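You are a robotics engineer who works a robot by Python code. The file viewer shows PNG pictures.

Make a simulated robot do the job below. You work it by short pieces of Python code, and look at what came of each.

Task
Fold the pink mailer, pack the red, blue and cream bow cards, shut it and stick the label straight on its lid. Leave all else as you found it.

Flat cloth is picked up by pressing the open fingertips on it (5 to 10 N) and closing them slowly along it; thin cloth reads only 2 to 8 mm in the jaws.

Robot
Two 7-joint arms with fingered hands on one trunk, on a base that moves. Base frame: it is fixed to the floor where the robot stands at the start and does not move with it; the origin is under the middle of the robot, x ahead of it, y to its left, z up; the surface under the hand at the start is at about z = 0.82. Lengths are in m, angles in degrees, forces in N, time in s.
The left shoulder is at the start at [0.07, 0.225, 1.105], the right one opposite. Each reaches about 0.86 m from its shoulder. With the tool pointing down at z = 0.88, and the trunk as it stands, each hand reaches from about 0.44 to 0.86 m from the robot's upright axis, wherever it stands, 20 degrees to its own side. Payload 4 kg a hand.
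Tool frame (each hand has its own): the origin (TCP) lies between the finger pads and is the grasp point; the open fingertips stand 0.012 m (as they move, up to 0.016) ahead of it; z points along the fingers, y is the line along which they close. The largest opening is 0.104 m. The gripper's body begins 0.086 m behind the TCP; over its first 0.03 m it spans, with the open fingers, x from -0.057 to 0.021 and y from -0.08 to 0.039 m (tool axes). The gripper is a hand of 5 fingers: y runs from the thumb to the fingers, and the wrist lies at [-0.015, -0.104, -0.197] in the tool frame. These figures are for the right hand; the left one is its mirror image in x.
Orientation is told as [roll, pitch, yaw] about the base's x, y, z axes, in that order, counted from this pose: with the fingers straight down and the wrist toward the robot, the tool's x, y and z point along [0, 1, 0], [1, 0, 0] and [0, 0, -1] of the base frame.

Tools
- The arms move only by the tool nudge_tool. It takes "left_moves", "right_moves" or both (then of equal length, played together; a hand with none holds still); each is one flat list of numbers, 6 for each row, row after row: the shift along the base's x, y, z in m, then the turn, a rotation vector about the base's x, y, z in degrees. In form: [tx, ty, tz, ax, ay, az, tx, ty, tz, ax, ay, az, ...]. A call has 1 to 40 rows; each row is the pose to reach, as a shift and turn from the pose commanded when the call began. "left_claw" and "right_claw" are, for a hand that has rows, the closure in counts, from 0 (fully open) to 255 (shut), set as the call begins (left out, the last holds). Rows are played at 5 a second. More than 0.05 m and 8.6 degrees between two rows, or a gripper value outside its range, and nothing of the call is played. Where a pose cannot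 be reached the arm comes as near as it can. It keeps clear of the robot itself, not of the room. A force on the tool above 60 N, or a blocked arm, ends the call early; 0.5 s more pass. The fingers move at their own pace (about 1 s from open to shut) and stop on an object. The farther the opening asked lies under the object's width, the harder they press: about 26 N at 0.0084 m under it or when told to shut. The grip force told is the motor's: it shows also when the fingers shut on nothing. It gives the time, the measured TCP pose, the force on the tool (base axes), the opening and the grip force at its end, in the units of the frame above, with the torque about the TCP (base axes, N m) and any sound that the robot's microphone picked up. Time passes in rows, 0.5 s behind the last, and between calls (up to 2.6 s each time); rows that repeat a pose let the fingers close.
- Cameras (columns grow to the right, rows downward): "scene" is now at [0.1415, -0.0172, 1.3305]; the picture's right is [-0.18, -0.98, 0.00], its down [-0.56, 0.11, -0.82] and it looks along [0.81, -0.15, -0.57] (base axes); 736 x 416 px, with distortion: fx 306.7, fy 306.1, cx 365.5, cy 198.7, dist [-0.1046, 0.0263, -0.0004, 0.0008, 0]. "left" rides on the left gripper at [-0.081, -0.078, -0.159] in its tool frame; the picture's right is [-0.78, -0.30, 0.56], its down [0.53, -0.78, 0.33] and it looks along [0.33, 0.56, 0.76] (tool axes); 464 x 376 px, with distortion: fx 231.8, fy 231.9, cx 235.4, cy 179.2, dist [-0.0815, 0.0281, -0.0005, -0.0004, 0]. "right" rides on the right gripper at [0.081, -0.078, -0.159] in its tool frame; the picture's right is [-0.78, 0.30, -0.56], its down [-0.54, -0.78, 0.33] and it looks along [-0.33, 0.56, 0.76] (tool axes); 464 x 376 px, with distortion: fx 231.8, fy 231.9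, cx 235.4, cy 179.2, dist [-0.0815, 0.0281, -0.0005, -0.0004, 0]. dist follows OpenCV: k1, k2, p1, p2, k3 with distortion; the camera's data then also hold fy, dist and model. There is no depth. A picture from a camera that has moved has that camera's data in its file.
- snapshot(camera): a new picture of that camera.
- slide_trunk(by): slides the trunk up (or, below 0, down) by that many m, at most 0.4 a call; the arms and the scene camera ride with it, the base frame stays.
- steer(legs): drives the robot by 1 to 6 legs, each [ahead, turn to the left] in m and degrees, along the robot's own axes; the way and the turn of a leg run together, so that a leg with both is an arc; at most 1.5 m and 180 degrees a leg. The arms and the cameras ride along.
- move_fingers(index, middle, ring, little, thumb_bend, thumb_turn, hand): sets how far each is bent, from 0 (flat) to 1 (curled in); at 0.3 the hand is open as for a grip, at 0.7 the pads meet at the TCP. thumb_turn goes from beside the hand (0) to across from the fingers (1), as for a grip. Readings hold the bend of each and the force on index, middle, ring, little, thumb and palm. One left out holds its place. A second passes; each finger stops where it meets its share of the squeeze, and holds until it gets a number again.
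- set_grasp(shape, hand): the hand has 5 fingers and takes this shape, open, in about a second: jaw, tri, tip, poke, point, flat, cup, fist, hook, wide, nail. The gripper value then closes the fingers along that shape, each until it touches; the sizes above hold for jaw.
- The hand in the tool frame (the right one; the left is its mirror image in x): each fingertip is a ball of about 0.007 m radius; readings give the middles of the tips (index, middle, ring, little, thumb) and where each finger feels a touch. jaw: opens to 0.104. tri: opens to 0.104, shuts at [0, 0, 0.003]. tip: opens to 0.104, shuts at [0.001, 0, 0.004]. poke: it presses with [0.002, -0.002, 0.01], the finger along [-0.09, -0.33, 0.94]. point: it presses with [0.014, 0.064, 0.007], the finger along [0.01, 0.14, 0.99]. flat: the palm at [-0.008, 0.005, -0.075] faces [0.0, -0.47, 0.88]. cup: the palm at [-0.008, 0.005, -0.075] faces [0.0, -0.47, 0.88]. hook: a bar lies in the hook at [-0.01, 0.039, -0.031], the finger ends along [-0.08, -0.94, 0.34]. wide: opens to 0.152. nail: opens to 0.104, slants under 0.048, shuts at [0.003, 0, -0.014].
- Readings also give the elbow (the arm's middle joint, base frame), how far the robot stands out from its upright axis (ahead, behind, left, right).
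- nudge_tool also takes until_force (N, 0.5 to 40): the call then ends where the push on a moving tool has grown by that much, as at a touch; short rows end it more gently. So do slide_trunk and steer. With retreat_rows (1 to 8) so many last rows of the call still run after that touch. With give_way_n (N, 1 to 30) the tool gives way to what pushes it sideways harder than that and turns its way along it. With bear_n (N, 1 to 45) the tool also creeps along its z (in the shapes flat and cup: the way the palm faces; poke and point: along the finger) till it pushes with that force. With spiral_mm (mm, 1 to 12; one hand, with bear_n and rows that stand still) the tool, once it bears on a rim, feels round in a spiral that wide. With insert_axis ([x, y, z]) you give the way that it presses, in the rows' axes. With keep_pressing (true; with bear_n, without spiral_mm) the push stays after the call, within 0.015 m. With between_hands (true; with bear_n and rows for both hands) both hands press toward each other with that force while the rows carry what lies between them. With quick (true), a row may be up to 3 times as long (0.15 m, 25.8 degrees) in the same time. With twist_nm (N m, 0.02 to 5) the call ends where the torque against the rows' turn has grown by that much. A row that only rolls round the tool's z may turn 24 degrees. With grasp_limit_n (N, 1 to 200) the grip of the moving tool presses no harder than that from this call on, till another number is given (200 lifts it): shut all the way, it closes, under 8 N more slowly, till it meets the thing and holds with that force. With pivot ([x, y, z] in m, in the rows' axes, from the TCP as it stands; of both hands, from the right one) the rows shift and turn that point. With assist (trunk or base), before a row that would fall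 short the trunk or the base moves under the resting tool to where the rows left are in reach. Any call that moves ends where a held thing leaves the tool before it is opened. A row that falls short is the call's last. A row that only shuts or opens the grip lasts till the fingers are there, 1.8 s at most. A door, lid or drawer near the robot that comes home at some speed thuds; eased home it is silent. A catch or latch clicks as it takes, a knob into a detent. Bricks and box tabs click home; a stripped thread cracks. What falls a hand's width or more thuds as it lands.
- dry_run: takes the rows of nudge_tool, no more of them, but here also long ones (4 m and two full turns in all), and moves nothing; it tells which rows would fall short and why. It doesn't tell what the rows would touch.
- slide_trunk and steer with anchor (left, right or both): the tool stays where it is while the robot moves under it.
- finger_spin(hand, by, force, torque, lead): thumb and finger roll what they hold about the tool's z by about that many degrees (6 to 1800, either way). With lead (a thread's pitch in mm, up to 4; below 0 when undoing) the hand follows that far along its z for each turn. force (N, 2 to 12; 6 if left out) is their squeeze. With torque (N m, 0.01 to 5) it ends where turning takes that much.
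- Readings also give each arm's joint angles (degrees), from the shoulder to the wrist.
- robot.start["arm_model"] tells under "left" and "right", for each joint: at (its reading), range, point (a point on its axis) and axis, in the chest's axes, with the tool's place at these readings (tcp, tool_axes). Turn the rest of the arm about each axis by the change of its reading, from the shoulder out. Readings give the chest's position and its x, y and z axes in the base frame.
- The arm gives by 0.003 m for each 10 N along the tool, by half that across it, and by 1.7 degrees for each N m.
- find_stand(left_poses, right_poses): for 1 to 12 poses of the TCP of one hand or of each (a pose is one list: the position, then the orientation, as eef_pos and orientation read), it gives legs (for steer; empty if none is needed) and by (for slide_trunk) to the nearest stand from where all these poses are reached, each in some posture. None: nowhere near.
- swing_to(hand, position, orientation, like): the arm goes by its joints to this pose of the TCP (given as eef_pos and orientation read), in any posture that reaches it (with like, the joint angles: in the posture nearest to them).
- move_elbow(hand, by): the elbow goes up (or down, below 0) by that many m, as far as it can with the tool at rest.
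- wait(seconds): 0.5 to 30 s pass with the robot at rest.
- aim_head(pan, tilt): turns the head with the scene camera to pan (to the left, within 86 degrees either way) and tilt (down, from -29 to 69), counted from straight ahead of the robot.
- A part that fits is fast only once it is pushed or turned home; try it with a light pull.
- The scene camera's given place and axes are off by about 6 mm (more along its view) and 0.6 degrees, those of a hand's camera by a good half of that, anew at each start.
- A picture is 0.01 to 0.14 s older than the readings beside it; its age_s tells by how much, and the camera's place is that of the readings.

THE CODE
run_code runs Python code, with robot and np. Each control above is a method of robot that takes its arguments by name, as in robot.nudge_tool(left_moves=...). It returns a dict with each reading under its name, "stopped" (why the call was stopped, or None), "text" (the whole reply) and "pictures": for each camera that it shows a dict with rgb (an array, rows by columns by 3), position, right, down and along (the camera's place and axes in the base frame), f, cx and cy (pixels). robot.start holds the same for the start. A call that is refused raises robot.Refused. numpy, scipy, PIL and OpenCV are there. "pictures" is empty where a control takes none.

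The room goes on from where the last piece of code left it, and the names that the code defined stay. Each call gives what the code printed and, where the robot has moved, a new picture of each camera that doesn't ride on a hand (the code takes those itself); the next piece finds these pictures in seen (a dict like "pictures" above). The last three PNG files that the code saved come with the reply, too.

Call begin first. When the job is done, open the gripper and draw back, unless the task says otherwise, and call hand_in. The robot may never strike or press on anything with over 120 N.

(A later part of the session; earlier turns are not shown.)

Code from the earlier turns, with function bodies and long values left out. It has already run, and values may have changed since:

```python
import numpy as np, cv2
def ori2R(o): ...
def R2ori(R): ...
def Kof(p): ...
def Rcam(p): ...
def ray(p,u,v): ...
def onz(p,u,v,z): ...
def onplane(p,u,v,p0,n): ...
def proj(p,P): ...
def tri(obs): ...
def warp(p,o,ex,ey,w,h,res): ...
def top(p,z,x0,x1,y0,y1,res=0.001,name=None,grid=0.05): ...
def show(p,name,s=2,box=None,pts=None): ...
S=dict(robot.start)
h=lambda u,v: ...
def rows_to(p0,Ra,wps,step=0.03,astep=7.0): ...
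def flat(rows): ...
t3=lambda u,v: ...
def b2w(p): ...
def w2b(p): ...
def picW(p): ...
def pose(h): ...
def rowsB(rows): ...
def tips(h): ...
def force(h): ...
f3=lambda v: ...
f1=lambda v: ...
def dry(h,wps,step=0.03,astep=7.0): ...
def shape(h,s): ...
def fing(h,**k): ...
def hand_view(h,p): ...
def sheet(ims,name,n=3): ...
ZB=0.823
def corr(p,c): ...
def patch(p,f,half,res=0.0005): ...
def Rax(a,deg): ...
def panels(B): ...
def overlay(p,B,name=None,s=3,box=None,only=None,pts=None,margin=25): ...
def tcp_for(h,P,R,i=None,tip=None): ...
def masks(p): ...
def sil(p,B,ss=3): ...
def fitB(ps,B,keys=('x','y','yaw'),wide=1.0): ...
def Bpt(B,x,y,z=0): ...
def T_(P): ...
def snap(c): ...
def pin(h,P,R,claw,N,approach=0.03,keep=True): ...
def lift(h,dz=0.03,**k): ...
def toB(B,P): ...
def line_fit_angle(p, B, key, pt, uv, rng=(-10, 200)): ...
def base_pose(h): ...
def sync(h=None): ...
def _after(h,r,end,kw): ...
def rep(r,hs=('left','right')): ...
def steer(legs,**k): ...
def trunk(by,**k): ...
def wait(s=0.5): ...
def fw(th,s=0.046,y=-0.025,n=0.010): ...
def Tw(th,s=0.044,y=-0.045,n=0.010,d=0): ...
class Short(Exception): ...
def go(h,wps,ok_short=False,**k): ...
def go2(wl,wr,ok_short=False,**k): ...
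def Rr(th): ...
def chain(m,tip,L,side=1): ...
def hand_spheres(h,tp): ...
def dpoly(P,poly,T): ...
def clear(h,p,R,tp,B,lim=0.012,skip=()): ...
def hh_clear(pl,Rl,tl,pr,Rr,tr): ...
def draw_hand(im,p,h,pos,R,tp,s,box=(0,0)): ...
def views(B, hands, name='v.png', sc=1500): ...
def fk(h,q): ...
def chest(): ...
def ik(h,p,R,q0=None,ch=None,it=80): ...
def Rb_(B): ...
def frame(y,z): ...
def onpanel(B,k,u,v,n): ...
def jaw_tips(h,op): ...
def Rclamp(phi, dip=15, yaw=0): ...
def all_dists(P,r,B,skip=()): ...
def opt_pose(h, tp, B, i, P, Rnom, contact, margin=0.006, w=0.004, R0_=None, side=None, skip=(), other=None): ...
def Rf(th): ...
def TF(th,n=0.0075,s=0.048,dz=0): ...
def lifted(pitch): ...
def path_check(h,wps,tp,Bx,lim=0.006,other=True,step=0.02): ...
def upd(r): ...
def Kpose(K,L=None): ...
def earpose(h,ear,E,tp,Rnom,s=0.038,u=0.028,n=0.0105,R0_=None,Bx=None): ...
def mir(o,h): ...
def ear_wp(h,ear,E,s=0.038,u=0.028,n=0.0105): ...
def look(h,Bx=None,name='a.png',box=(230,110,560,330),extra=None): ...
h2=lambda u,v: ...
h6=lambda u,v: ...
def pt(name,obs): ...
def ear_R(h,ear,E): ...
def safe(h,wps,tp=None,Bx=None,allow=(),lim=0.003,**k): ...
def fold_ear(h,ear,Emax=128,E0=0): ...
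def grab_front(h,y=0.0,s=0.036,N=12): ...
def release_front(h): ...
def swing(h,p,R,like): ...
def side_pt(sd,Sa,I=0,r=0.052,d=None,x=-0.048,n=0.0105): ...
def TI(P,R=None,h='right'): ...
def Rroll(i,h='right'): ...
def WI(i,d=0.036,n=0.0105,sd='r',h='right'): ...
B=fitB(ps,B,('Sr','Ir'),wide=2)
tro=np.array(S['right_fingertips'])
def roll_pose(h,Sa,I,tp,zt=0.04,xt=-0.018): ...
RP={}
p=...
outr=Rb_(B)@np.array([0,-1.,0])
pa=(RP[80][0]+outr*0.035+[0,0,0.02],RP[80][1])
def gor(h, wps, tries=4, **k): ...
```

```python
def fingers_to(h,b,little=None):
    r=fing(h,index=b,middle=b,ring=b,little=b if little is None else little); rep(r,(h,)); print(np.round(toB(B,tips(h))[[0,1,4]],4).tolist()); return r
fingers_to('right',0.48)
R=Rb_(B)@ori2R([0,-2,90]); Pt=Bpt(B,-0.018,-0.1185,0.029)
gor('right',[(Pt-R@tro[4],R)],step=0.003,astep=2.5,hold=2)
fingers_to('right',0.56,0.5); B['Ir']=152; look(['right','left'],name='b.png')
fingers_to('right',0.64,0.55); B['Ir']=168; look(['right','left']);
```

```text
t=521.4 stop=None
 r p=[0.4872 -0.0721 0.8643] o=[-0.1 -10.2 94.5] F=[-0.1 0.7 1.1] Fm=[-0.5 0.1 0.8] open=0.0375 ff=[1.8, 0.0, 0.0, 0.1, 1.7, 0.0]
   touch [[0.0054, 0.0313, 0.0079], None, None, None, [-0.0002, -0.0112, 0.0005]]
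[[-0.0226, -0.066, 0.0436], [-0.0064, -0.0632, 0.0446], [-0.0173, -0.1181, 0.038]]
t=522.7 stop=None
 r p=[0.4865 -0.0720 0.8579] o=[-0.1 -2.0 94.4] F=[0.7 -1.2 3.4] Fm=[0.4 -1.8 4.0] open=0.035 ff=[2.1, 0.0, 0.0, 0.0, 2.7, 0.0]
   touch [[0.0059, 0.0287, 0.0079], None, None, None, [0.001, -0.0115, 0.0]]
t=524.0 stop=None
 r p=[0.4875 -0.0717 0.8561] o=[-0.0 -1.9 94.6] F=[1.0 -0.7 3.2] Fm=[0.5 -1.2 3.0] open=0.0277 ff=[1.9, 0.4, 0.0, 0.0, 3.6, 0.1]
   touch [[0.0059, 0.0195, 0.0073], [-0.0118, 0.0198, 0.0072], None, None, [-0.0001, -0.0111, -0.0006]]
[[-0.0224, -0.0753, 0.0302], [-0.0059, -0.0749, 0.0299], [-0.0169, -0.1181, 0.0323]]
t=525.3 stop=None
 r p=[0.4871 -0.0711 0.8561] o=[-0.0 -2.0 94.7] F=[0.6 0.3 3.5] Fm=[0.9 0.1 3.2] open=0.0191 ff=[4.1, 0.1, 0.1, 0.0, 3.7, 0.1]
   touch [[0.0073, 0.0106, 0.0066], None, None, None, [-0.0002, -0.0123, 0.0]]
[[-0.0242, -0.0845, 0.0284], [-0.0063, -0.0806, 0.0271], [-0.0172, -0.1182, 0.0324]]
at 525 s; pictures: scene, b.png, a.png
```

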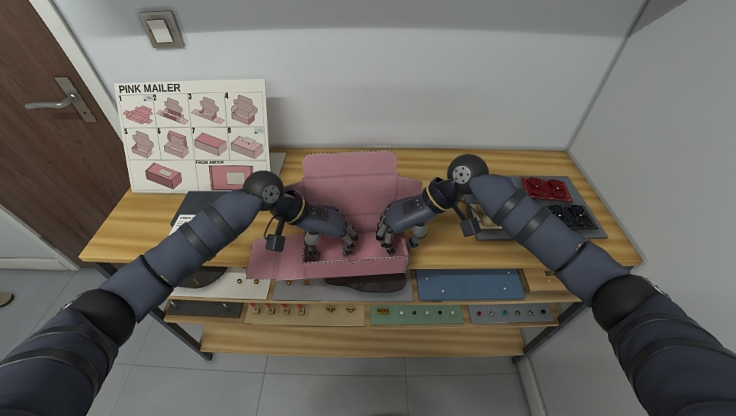

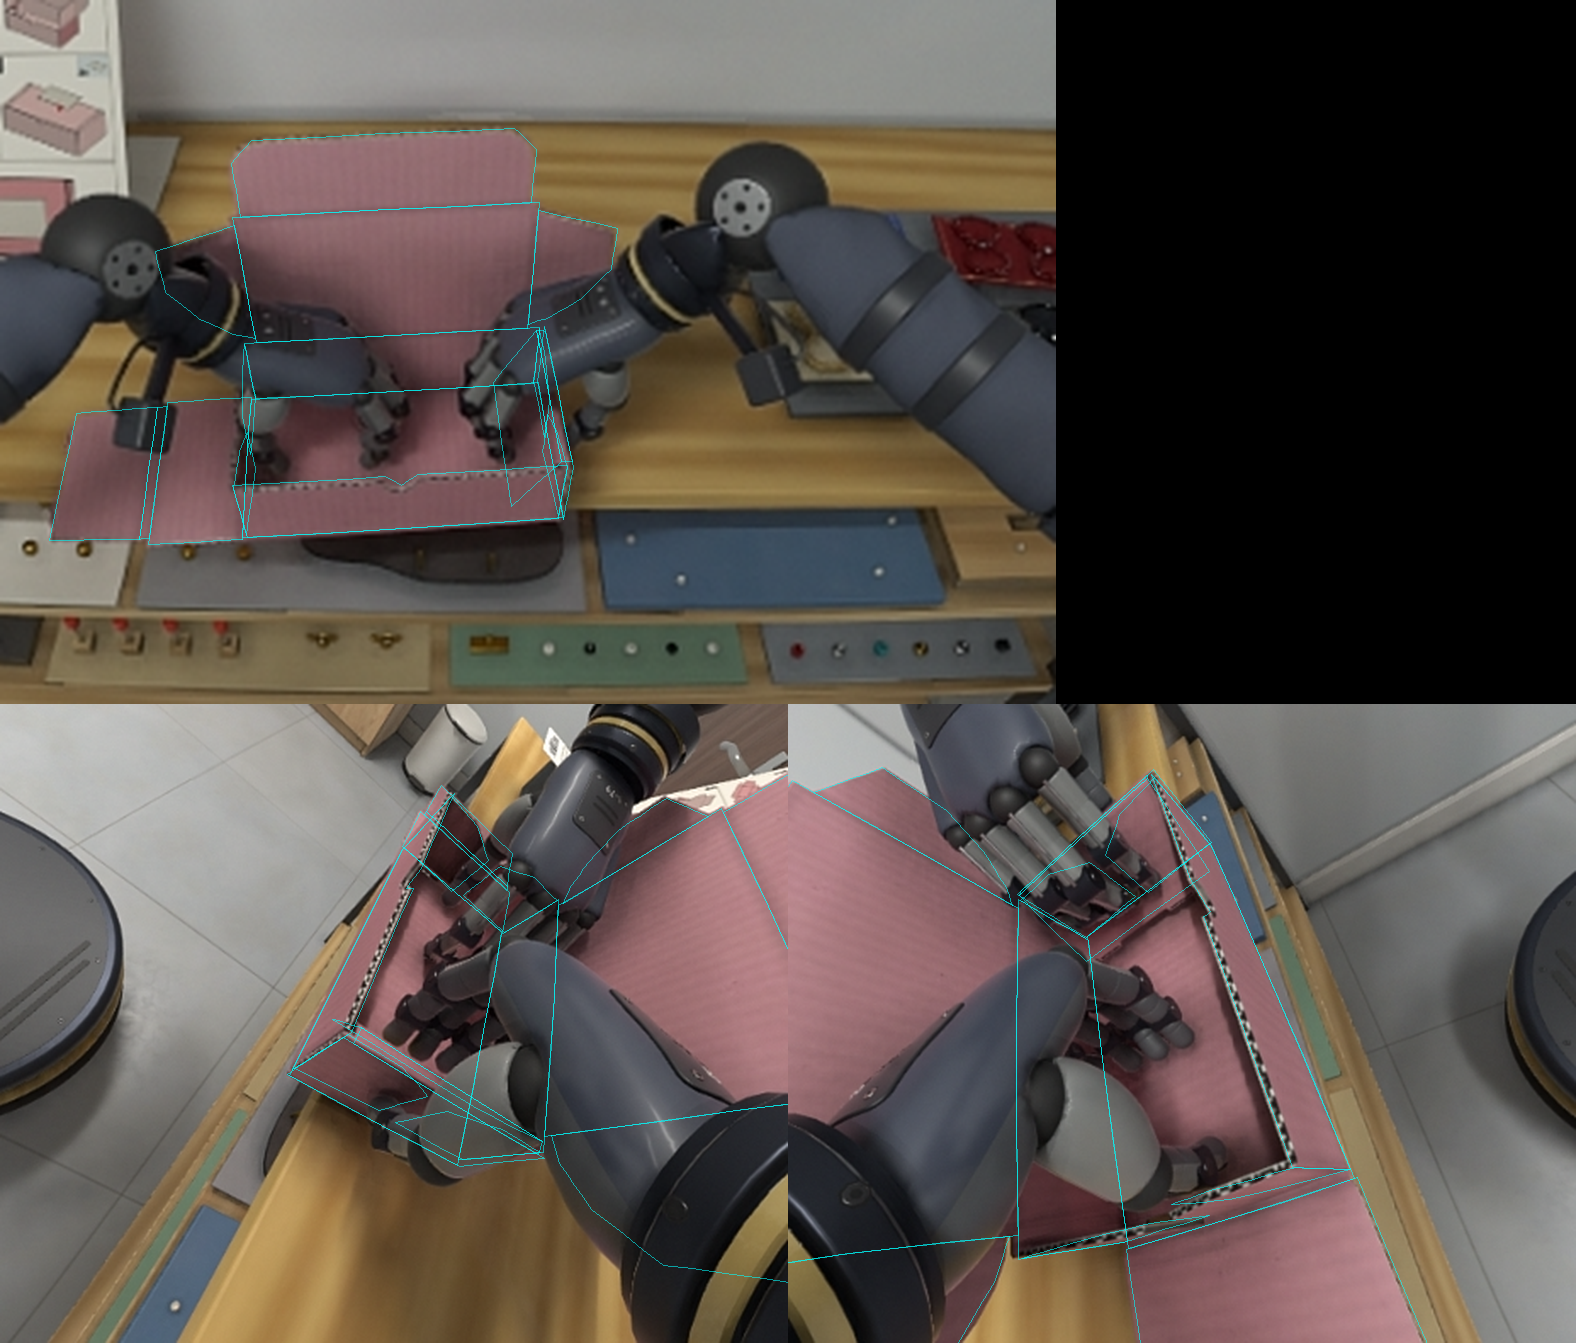

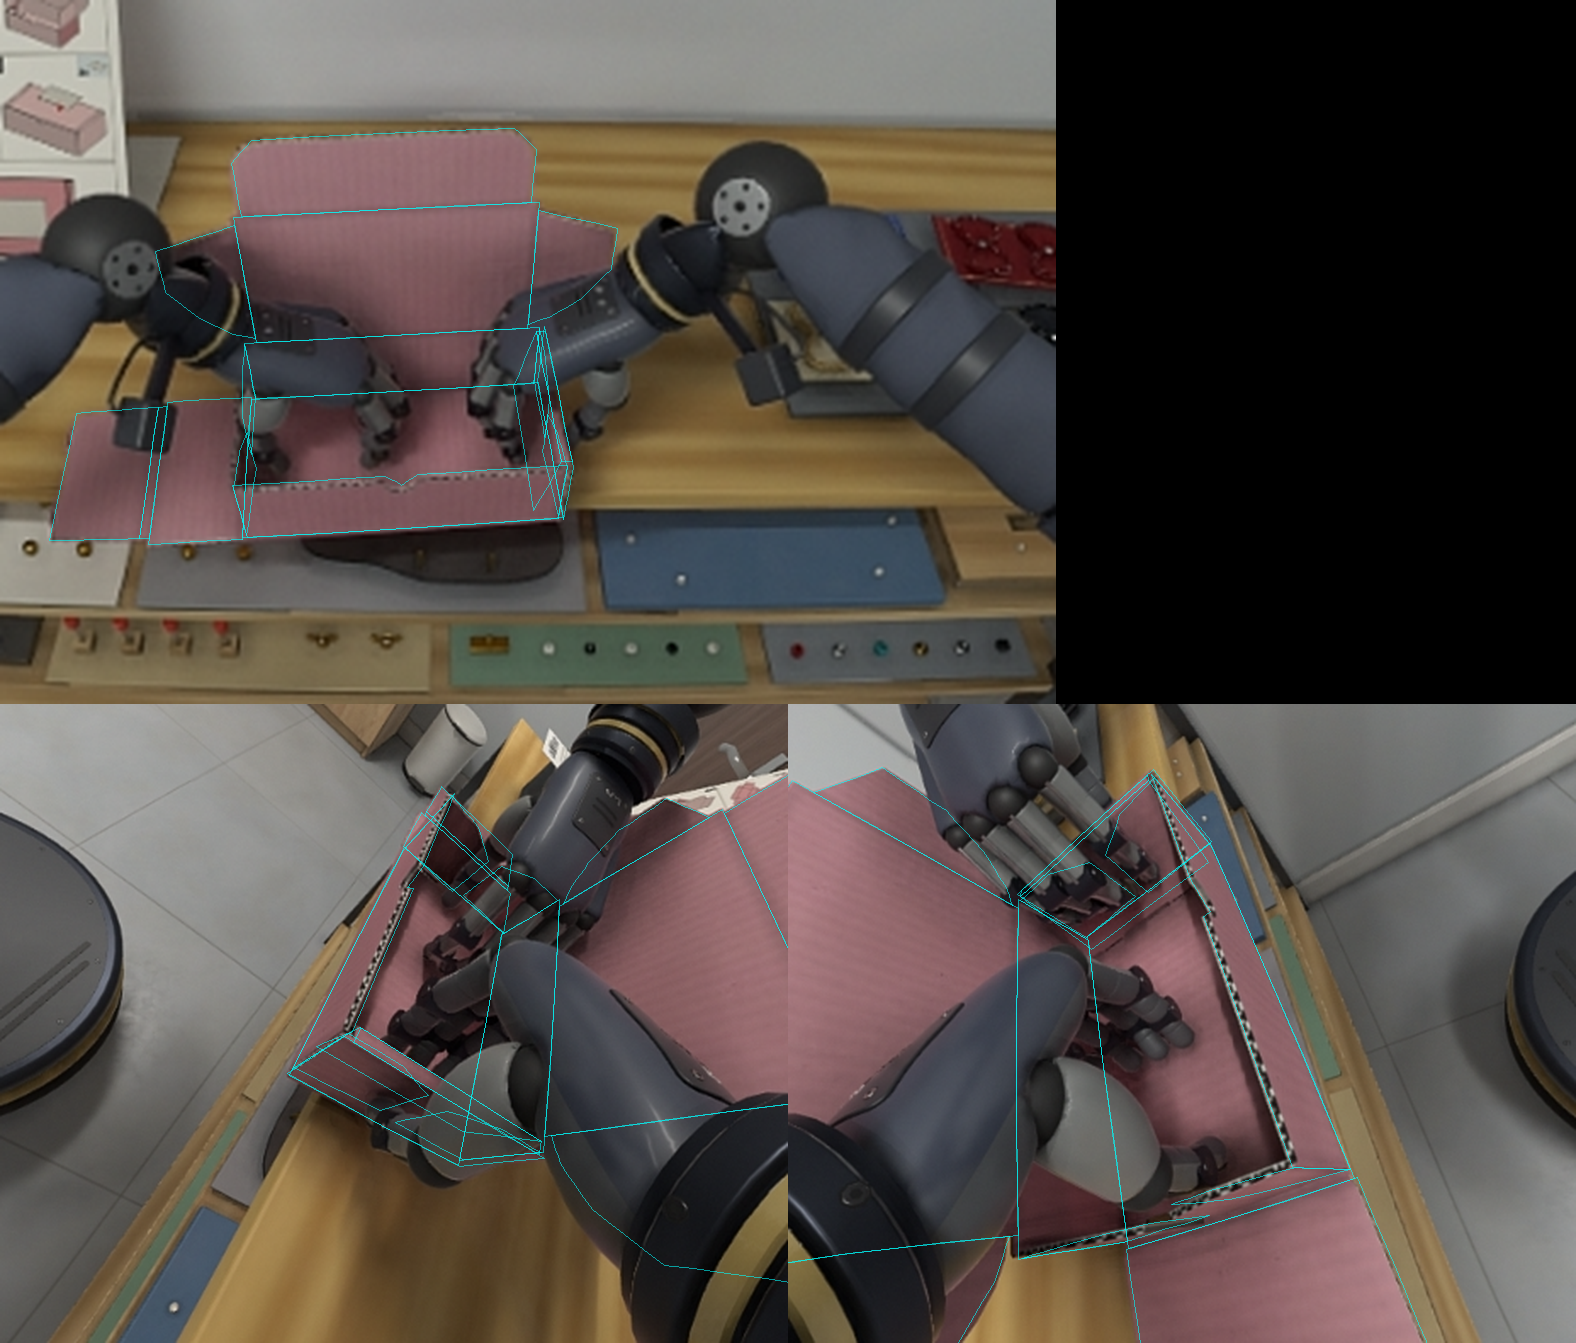

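```python
r=fingers_to('right',0.70,0.58); print([l for l in r['text'].split('\n') if 'sound' in l or 'click' in l])
r=fingers_to('right',0.75,0.6); print([l for l in r['text'].split('\n') if 'sound' in l or 'click' in l])
B['Ir']=180; pL=snap('left'); show(pL,'a.png',5,box=(100,0,300,200)); overlay(snap('right'),B,'b.png',2,only=[])
```

```text
t=526.2 stop=None
 r p=[0.4852 -0.0690 0.8581] o=[-0.3 -2.4 94.8] F=[-0.0 4.9 5.1] Fm=[-0.1 2.6 4.1] open=0.0176 ff=[3.0, 5.3, 4.5, 0.0, 6.9, 0.0]
   touch [[0.0069, 0.005, 0.0067], [-0.0124, 0.0048, 0.0074], [-0.0285, 0.0038, 0.0028], None, [0.0001, -0.0161, 0.0017]]
[[-0.0257, -0.0877, 0.0302], [-0.0069, -0.0875, 0.0296], [-0.0192, -0.1185, 0.0334]]
[]
t=527.1 stop=None
 r p=[0.4860 -0.0679 0.8574] o=[-0.2 -2.3 94.9] F=[-0.3 6.1 4.0] Fm=[0.4 5.5 4.4] open=0.0176 ff=[2.3, 5.9, 4.6, 0.0, 7.6, 0.0]
   touch [[0.0073, 0.0049, 0.007], [-0.0109, 0.0049, 0.0073], [-0.0275, 0.0041, 0.002], None, [-0.0008, -0.0155, 0.0018]]
[[-0.0256, -0.087, 0.0296], [-0.0069, -0.0862, 0.0296], [-0.0183, -0.1175, 0.0328]]
[]
at 527 s; pictures: scene, a.png, b.png
```

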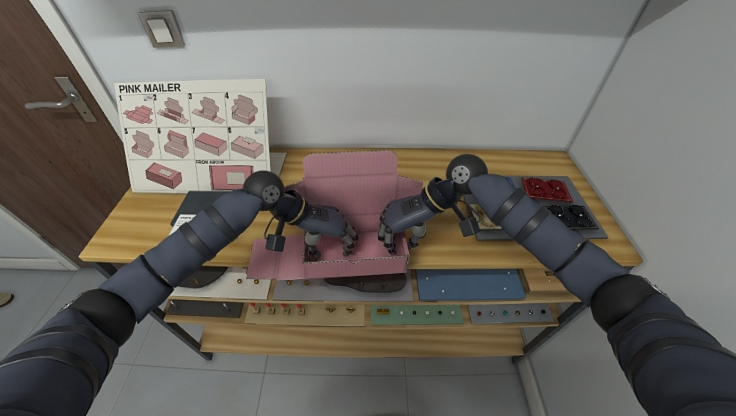

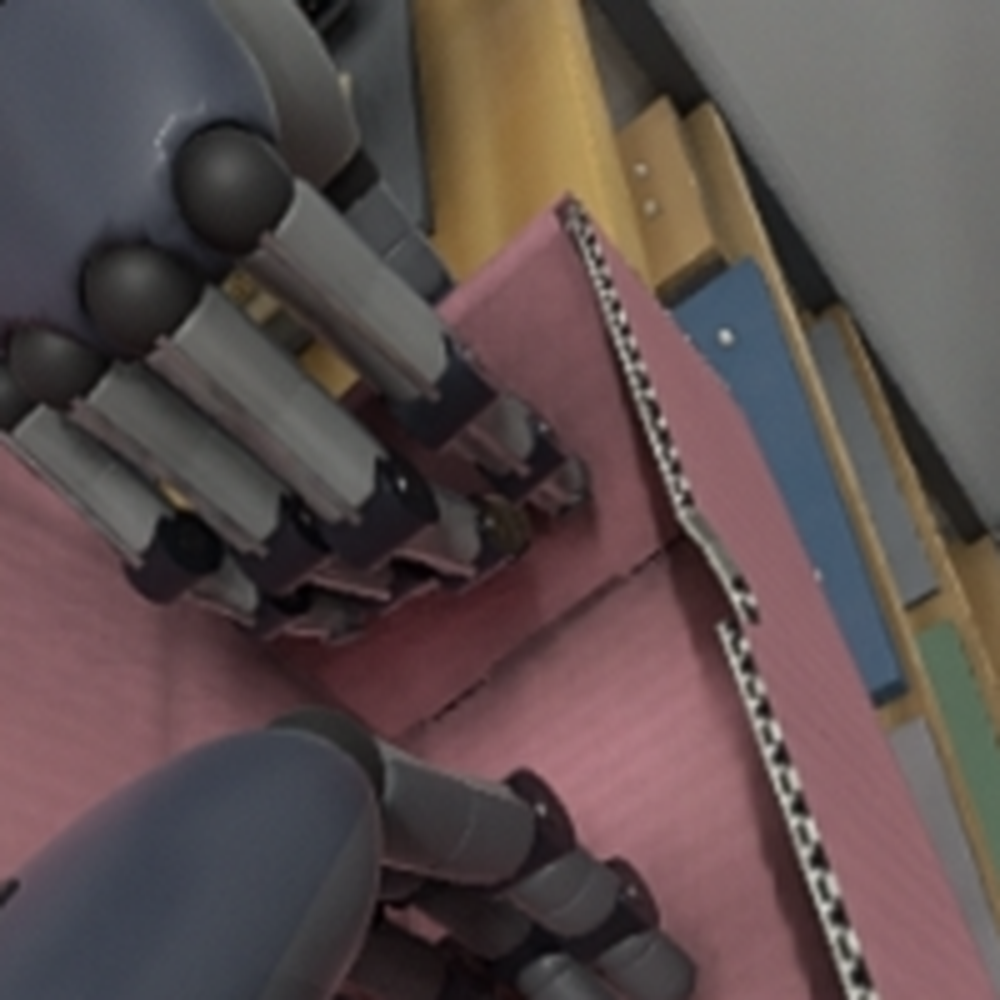

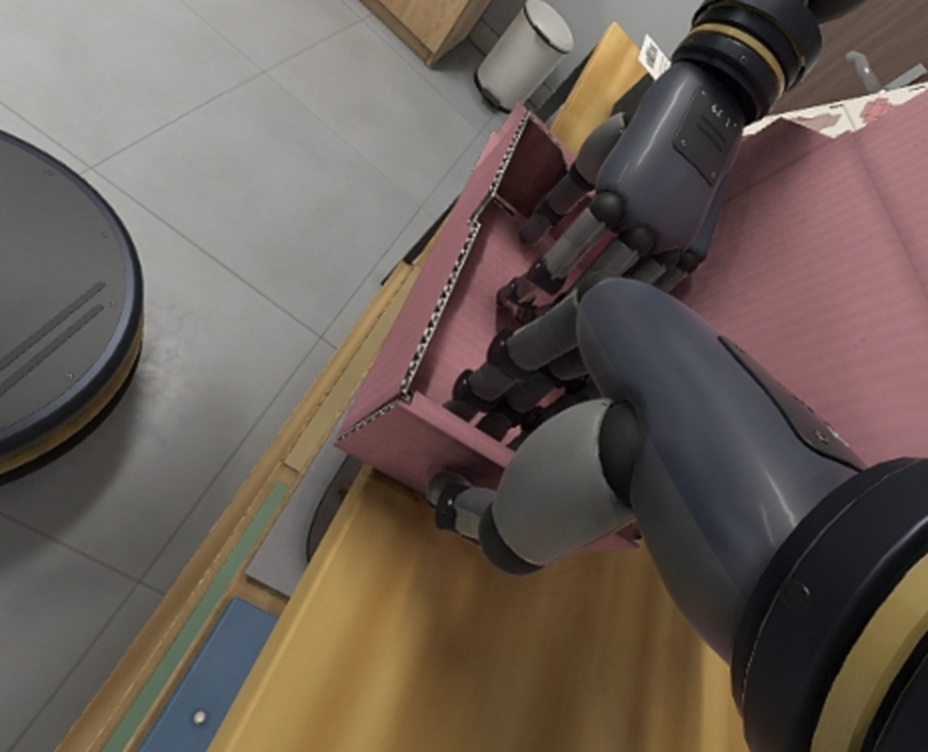

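```python
for u,v in[(655,555),(560,612),(455,705),(400,735)]: print(f3(toB(B,onz(pL,(u+.5)/5-.5+100,(v+.5)/5-.5,ZB+0.001))))
p,R=base_pose('right')
r=gor('right',[(p+[0,0,0.004],R)],step=0.001,hold=3); print(np.round(toB(B,tips('right'))[[0,1,4]],4).tolist())
print(r['text'][-600:])
pL=snap('left'); show(pL,'a.png',5,box=(100,0,300,200))
```

```text
[-0.0278 -0.0837 0.0010]
[-0.0002 -0.0874 0.0010]
[0.0350 -0.0828 0.0010]
[0.0539 -0.0861 0.0010]
t=528.6 stop=None
 r p=[0.4858 -0.0674 0.8584] o=[-0.0 -2.1 94.9] F=[1.1 5.7 0.2] Fm=[0.7 5.0 -0.1] open=0.0174 ff=[1.9, 4.7, 3.8, 0.1, 6.8, 0.0]
   touch [[0.0061, 0.0055, 0.0055], [-0.0112, 0.0042, 0.0068], [-0.0271, 0.0033, 0.0023], None, [0.0001, -0.0159, 0.0011]]
[[-0.0258, -0.0866, 0.0306], [-0.0071, -0.0858, 0.0305], [-0.0185, -0.1171, 0.0338]]
.0209, 0.0008]]
right_touch: [[0.0061, 0.0055, 0.0055], [-0.0112, 0.0042, 0.0068], [-0.0271, 0.0033, 0.0023], -, [0.0001, -0.0159, 0.0011]]
right_joint angles: [49.5, 29.6, -52.8, 84.8, 85.6, -75.2, -54.8]
right_elbow: [0.2799, -0.3716, 1.0146]
right joints allow a turn about the tool's z of: [130.0, -130.0]
trunk travel left (down, up): [-0.693, 0.247]
robot x, y, heading: [0.0503, 0.0542, -10.2]
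stands out: [0.598, 0.27, 0.459, 0.455]
chest position: [0.0495, 0.0549, 1.1974]
chest axes: [[0.9846, -0.1747, 0.0016], [0.1747, 0.9846, -0.0006], [-0.0015, 0.0008, 1.0]]
head pan, tilt: [0.0, 45.0]
at 529 s; pictures: scene, a.png
```

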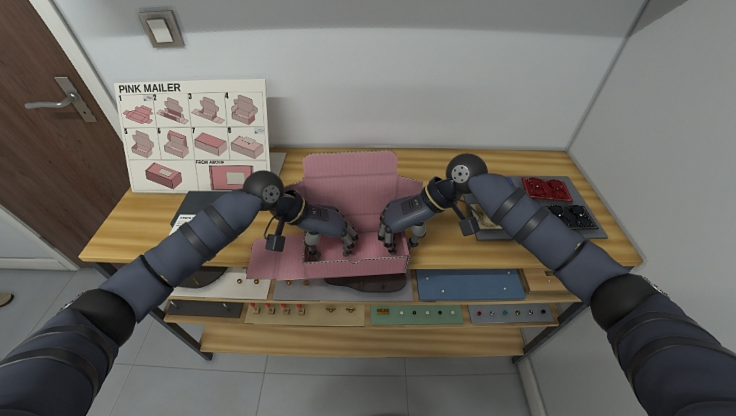

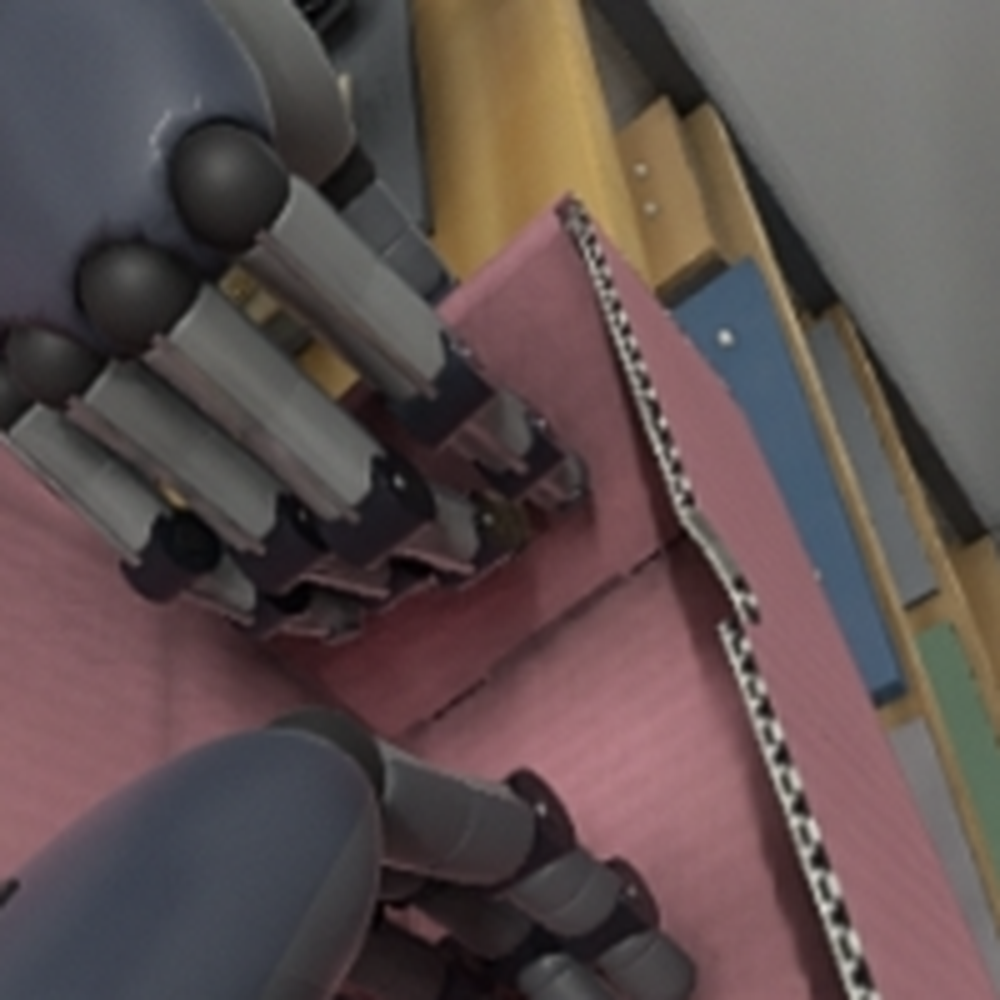

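```python
def sounds(r): return [l for l in r['text'].split('\n') if any(w in l.lower() for w in('sound','click','hear','thud'))]
fingers_to('right',0.6,0.55)
R=Rb_(B)@ori2R([0,5,90]); Pt=Bpt(B,-0.018,-0.1185,0.021)
gor('right',[(Pt-R@tro[4],R)],step=0.002,astep=2,hold=2)
r=fingers_to('right',0.75,0.58); print(sounds(r))
pL=snap('left'); show(pL,'a.png',5,box=(100,0,300,200))
```

```text
t=529.9 stop=None
 r p=[0.4874 -0.0705 0.8591] o=[0.0 -2.0 94.5] F=[-1.4 1.8 -0.7] Fm=[-0.0 1.9 0.3] open=0.0254 ff=[1.3, 0.3, 0.0, 0.1, 0.1, 0.0]
   touch [[0.0079, 0.0116, 0.0076], [-0.0115, 0.0116, 0.0078], None, None, None]
[[-0.0253, -0.0808, 0.0303], [-0.0052, -0.0817, 0.0308], [-0.0174, -0.1213, 0.0339]]
t=532.4 stop=None
 r p=[0.4864 -0.0683 0.8465] o=[0.0 5.0 94.6] F=[-0.1 2.6 3.8] Fm=[0.1 1.9 2.0] open=0.0251 ff=[3.8, 0.4, 0.0, 0.1, 0.3, 0.0]
   touch [[0.0073, 0.0132, 0.0086], [-0.0115, 0.0133, 0.0094], None, None, [-0.0002, -0.014, 0.0]]
t=533.7 stop=None
 r p=[0.4853 -0.0651 0.8445] o=[0.1 4.9 95.3] F=[-1.3 10.1 -0.3] Fm=[-0.9 7.4 1.2] open=0.0163 ff=[1.7, 7.4, 12.9, 0.0, 5.5, 0.0]
   touch [[0.0065, -0.0042, 0.0044], [-0.0181, 0.0019, -0.001], [-0.0253, 0.0025, -0.0058], None, [-0.0007, -0.0231, 0.0012]]
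[[-0.0248, -0.093, 0.0191], [-0.006, -0.0924, 0.0244], [-0.0175, -0.1229, 0.0221]]
[]
at 534 s; pictures: scene, a.png
```

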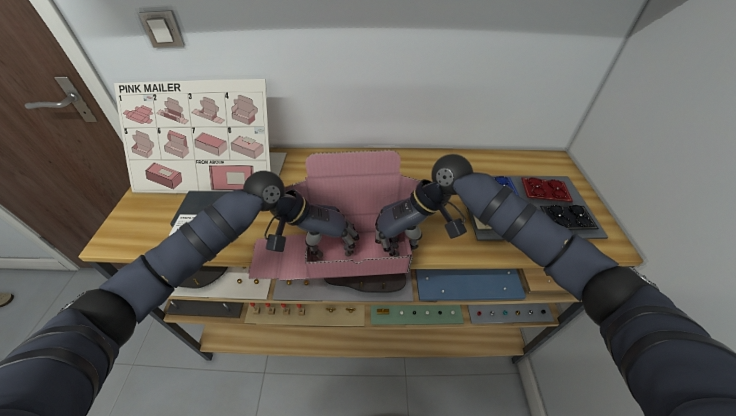

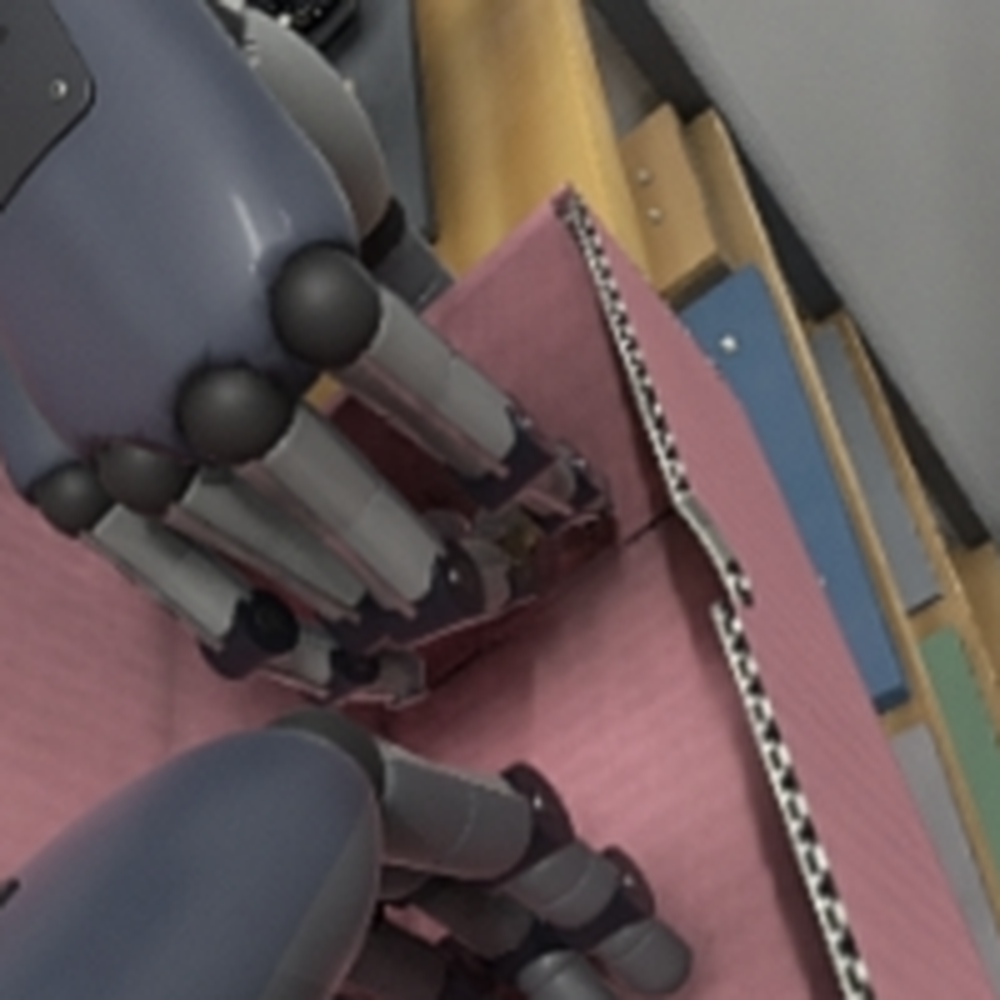

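```python
pS=snap('scene'); B=fitB([pS,pL],B,('x','y','yaw'))
for u,v in[(665,513),(625,545),(460,662)]: print(f3(toB(B,onz(pL,(u+.5)/5-.5+100,(v+.5)/5-.5,ZB+0.0005))))
print(np.round(toB(B,tips('right')),4))
look(['right','left']);
```

```text
fit {'x': 0.4967, 'y': 0.0244, 'yaw': 4.7489} cost 6085
[-0.0335 -0.0885 0.0005]
[-0.0216 -0.0879 0.0005]
[0.0310 -0.0902 0.0005]
[[-0.0249 -0.0874  0.0191]
 [-0.0061 -0.0869  0.0244]
 [ 0.0059 -0.0891  0.0304]
 [ 0.0243 -0.0613  0.0315]
 [-0.0176 -0.1173  0.0221]]
at 534 s; pictures: a.png
```

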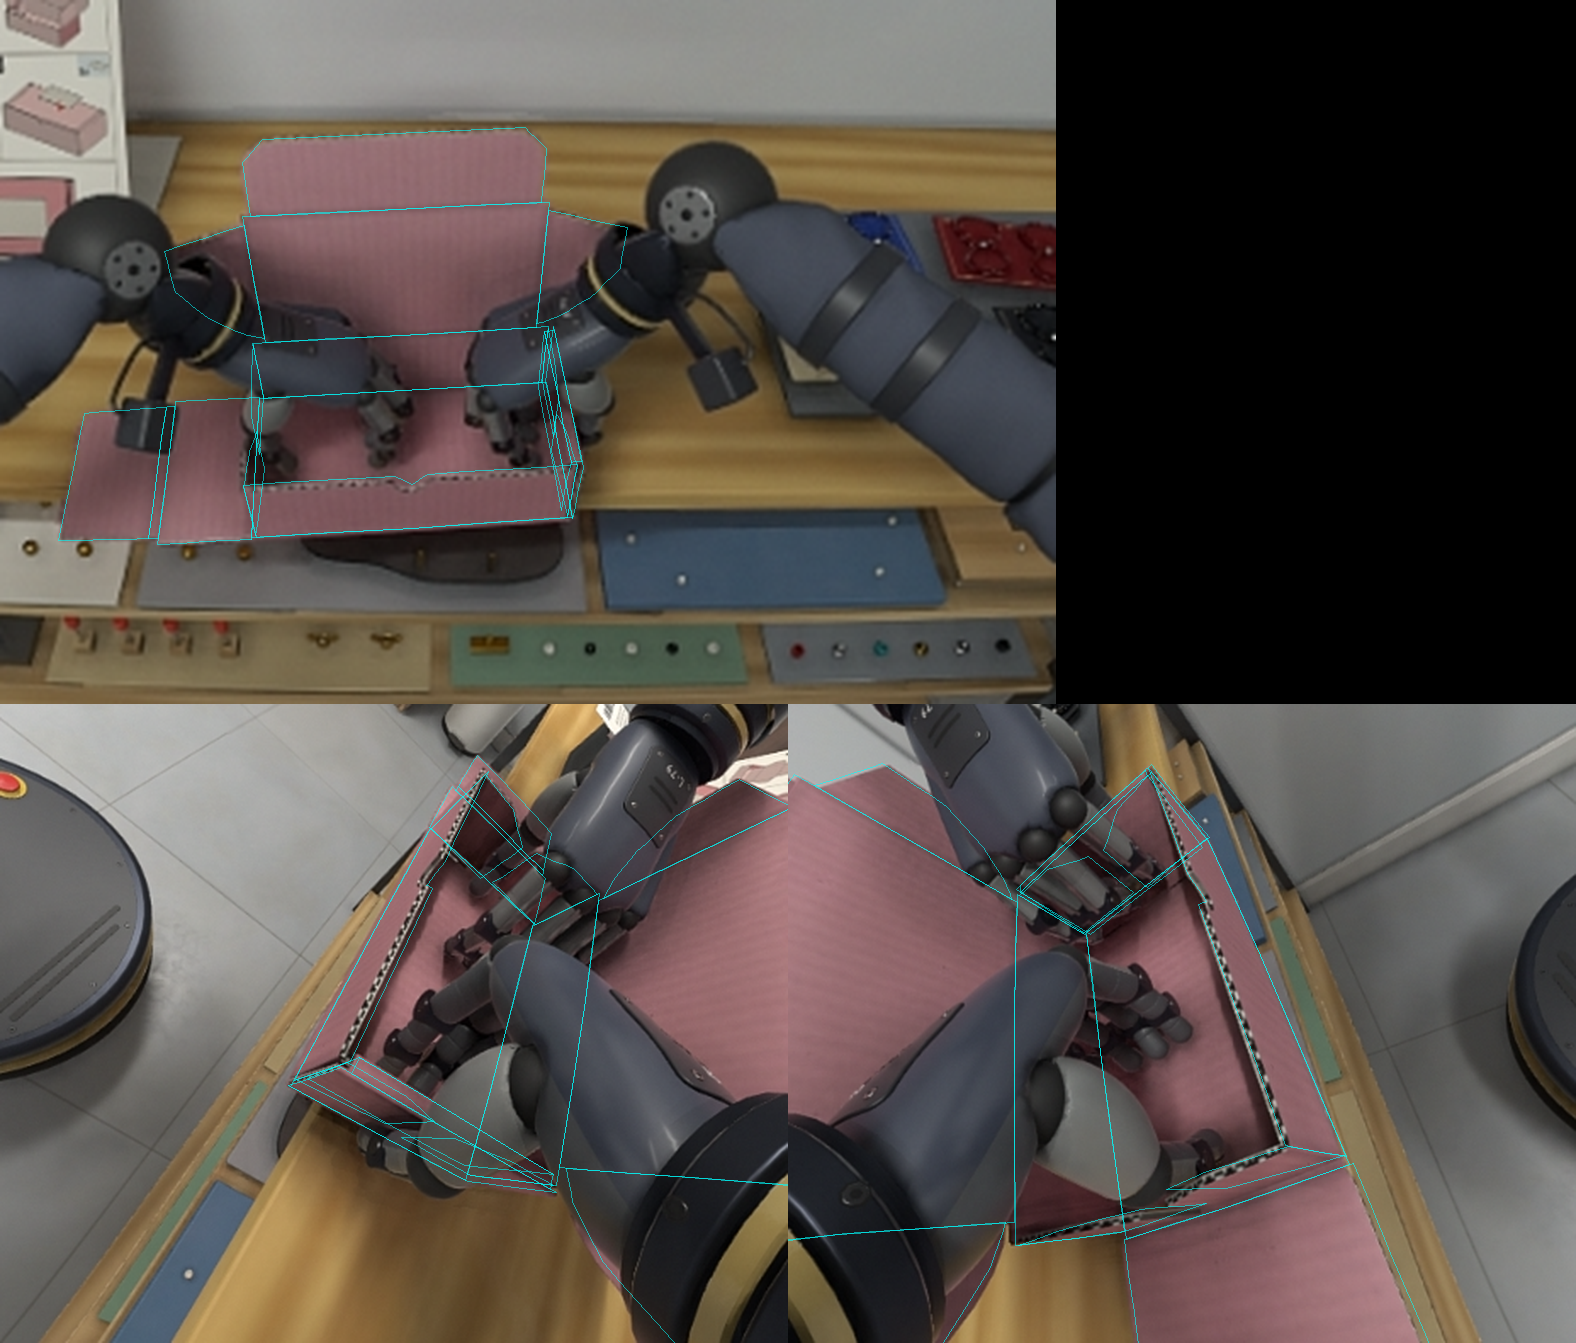

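```python
R=Rb_(B)@ori2R([0,3,90])
r=gor('right',[(Bpt(B,-0.012,-0.098,0.021),R)],claw=182,hold=5,step=0.002); print(np.round(toB(B,tips('right')),4).tolist())
r=go('right',[(Bpt(B,-0.012,-0.104,0.021),R)],claw=255,hold=8,step=0.002); print(np.round(toB(B,tips('right')),4).tolist(),r['right_grasp_force'],sounds(r))
pL=snap('left'); show(pL,'a.png',5,box=(100,0,300,200))
```

```text
t=536.1 stop=None
 r p=[0.4917 -0.0692 0.8445] o=[0.3 3.0 95.1] F=[-2.6 8.0 1.8] Fm=[-2.8 6.7 1.5] open=0.024 ff=[1.0, 1.4, 6.1, 0.0, 0.4, 0.0]
   touch [[0.006, 0.0008, 0.0029], [-0.0164, 0.0016, 0.0011], [-0.0259, -0.0001, -0.0032], None, [-0.0011, -0.0194, 0.0006]]
[[-0.0187, -0.0865, 0.0195], [0.0004, -0.0863, 0.0225], [0.0128, -0.089, 0.0294], [0.03, -0.0679, 0.0322], [-0.0119, -0.119, 0.0214]]
t=538.4 stop=None
 r p=[0.4940 -0.0791 0.8459] o=[0.2 3.0 94.8] F=[-0.9 2.9 2.8] Fm=[-0.9 2.2 2.3] open=0.0075 ff=[14.8, 6.4, 0.1, 1.2, 19.7, 0.1]
   touch [[0.0068, 0.0021, 0.0039], [-0.0122, 0.0018, 0.0024], None, [-0.0422, 0.0012, -0.0121], [0.0005, -0.0083, 0.0012]]
[[-0.0186, -0.0974, 0.0191], [0.0014, -0.0975, 0.0213], [0.0159, -0.0928, 0.0244], [0.0298, -0.0959, 0.0339], [-0.0123, -0.1151, 0.0223]] 25.9 []
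at 538 s; pictures: scene, a.png
```

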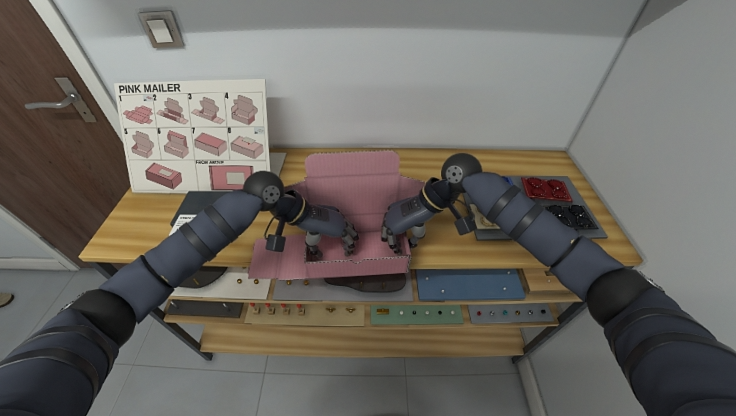

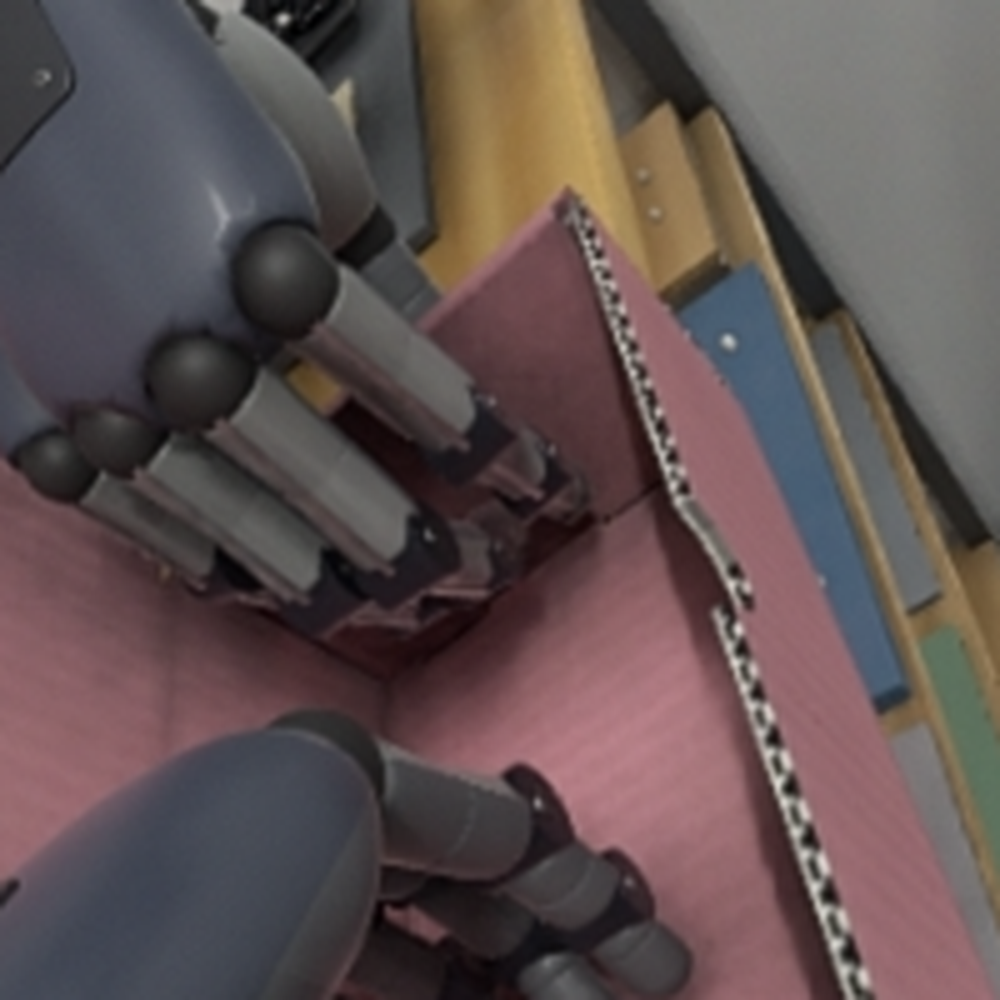

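```python
print(r['text'][-300:])
p,R=base_pose('right')
r=go('right',[(p,R)],claw=165,hold=5); print(sounds(r))
go('right',[(p+[0,0,0.075],R),(p+[-0.03,-0.07,0.10],Rb_(B)@ori2R([0,-10,60]))],step=0.012,quiet=True)
B.update(Sr=90,Ir=180); ps=look(['right','left']); show(ps[2],'b.png',5,box=(100,0,300,200))
```

```text
50.0, -130.0]
trunk travel left (down, up): [-0.693, 0.247]
robot x, y, heading: [0.0503, 0.0542, -10.2]
stands out: [0.604, 0.27, 0.458, 0.45]
chest position: [0.05, 0.0541, 1.1983]
chest axes: [[0.9846, -0.1747, 0.0021], [0.1747, 0.9846, 0.0002], [-0.0021, 0.0002, 1.0]]
head pan, tilt: [0.0, 45.0]
t=540.8 stop=None
 r p=[0.4945 -0.0794 0.8442] o=[0.3 3.0 94.7] F=[-0.3 0.1 0.4] Fm=[-0.6 0.8 0.6] open=0.0391 ff=[0.0, 0.0, 0.1, 0.0, 0.1, 0.0]
  heard: click, click, click, click
['heard: click, click, click, click']
at 544 s; pictures: scene, a.png, b.png
```

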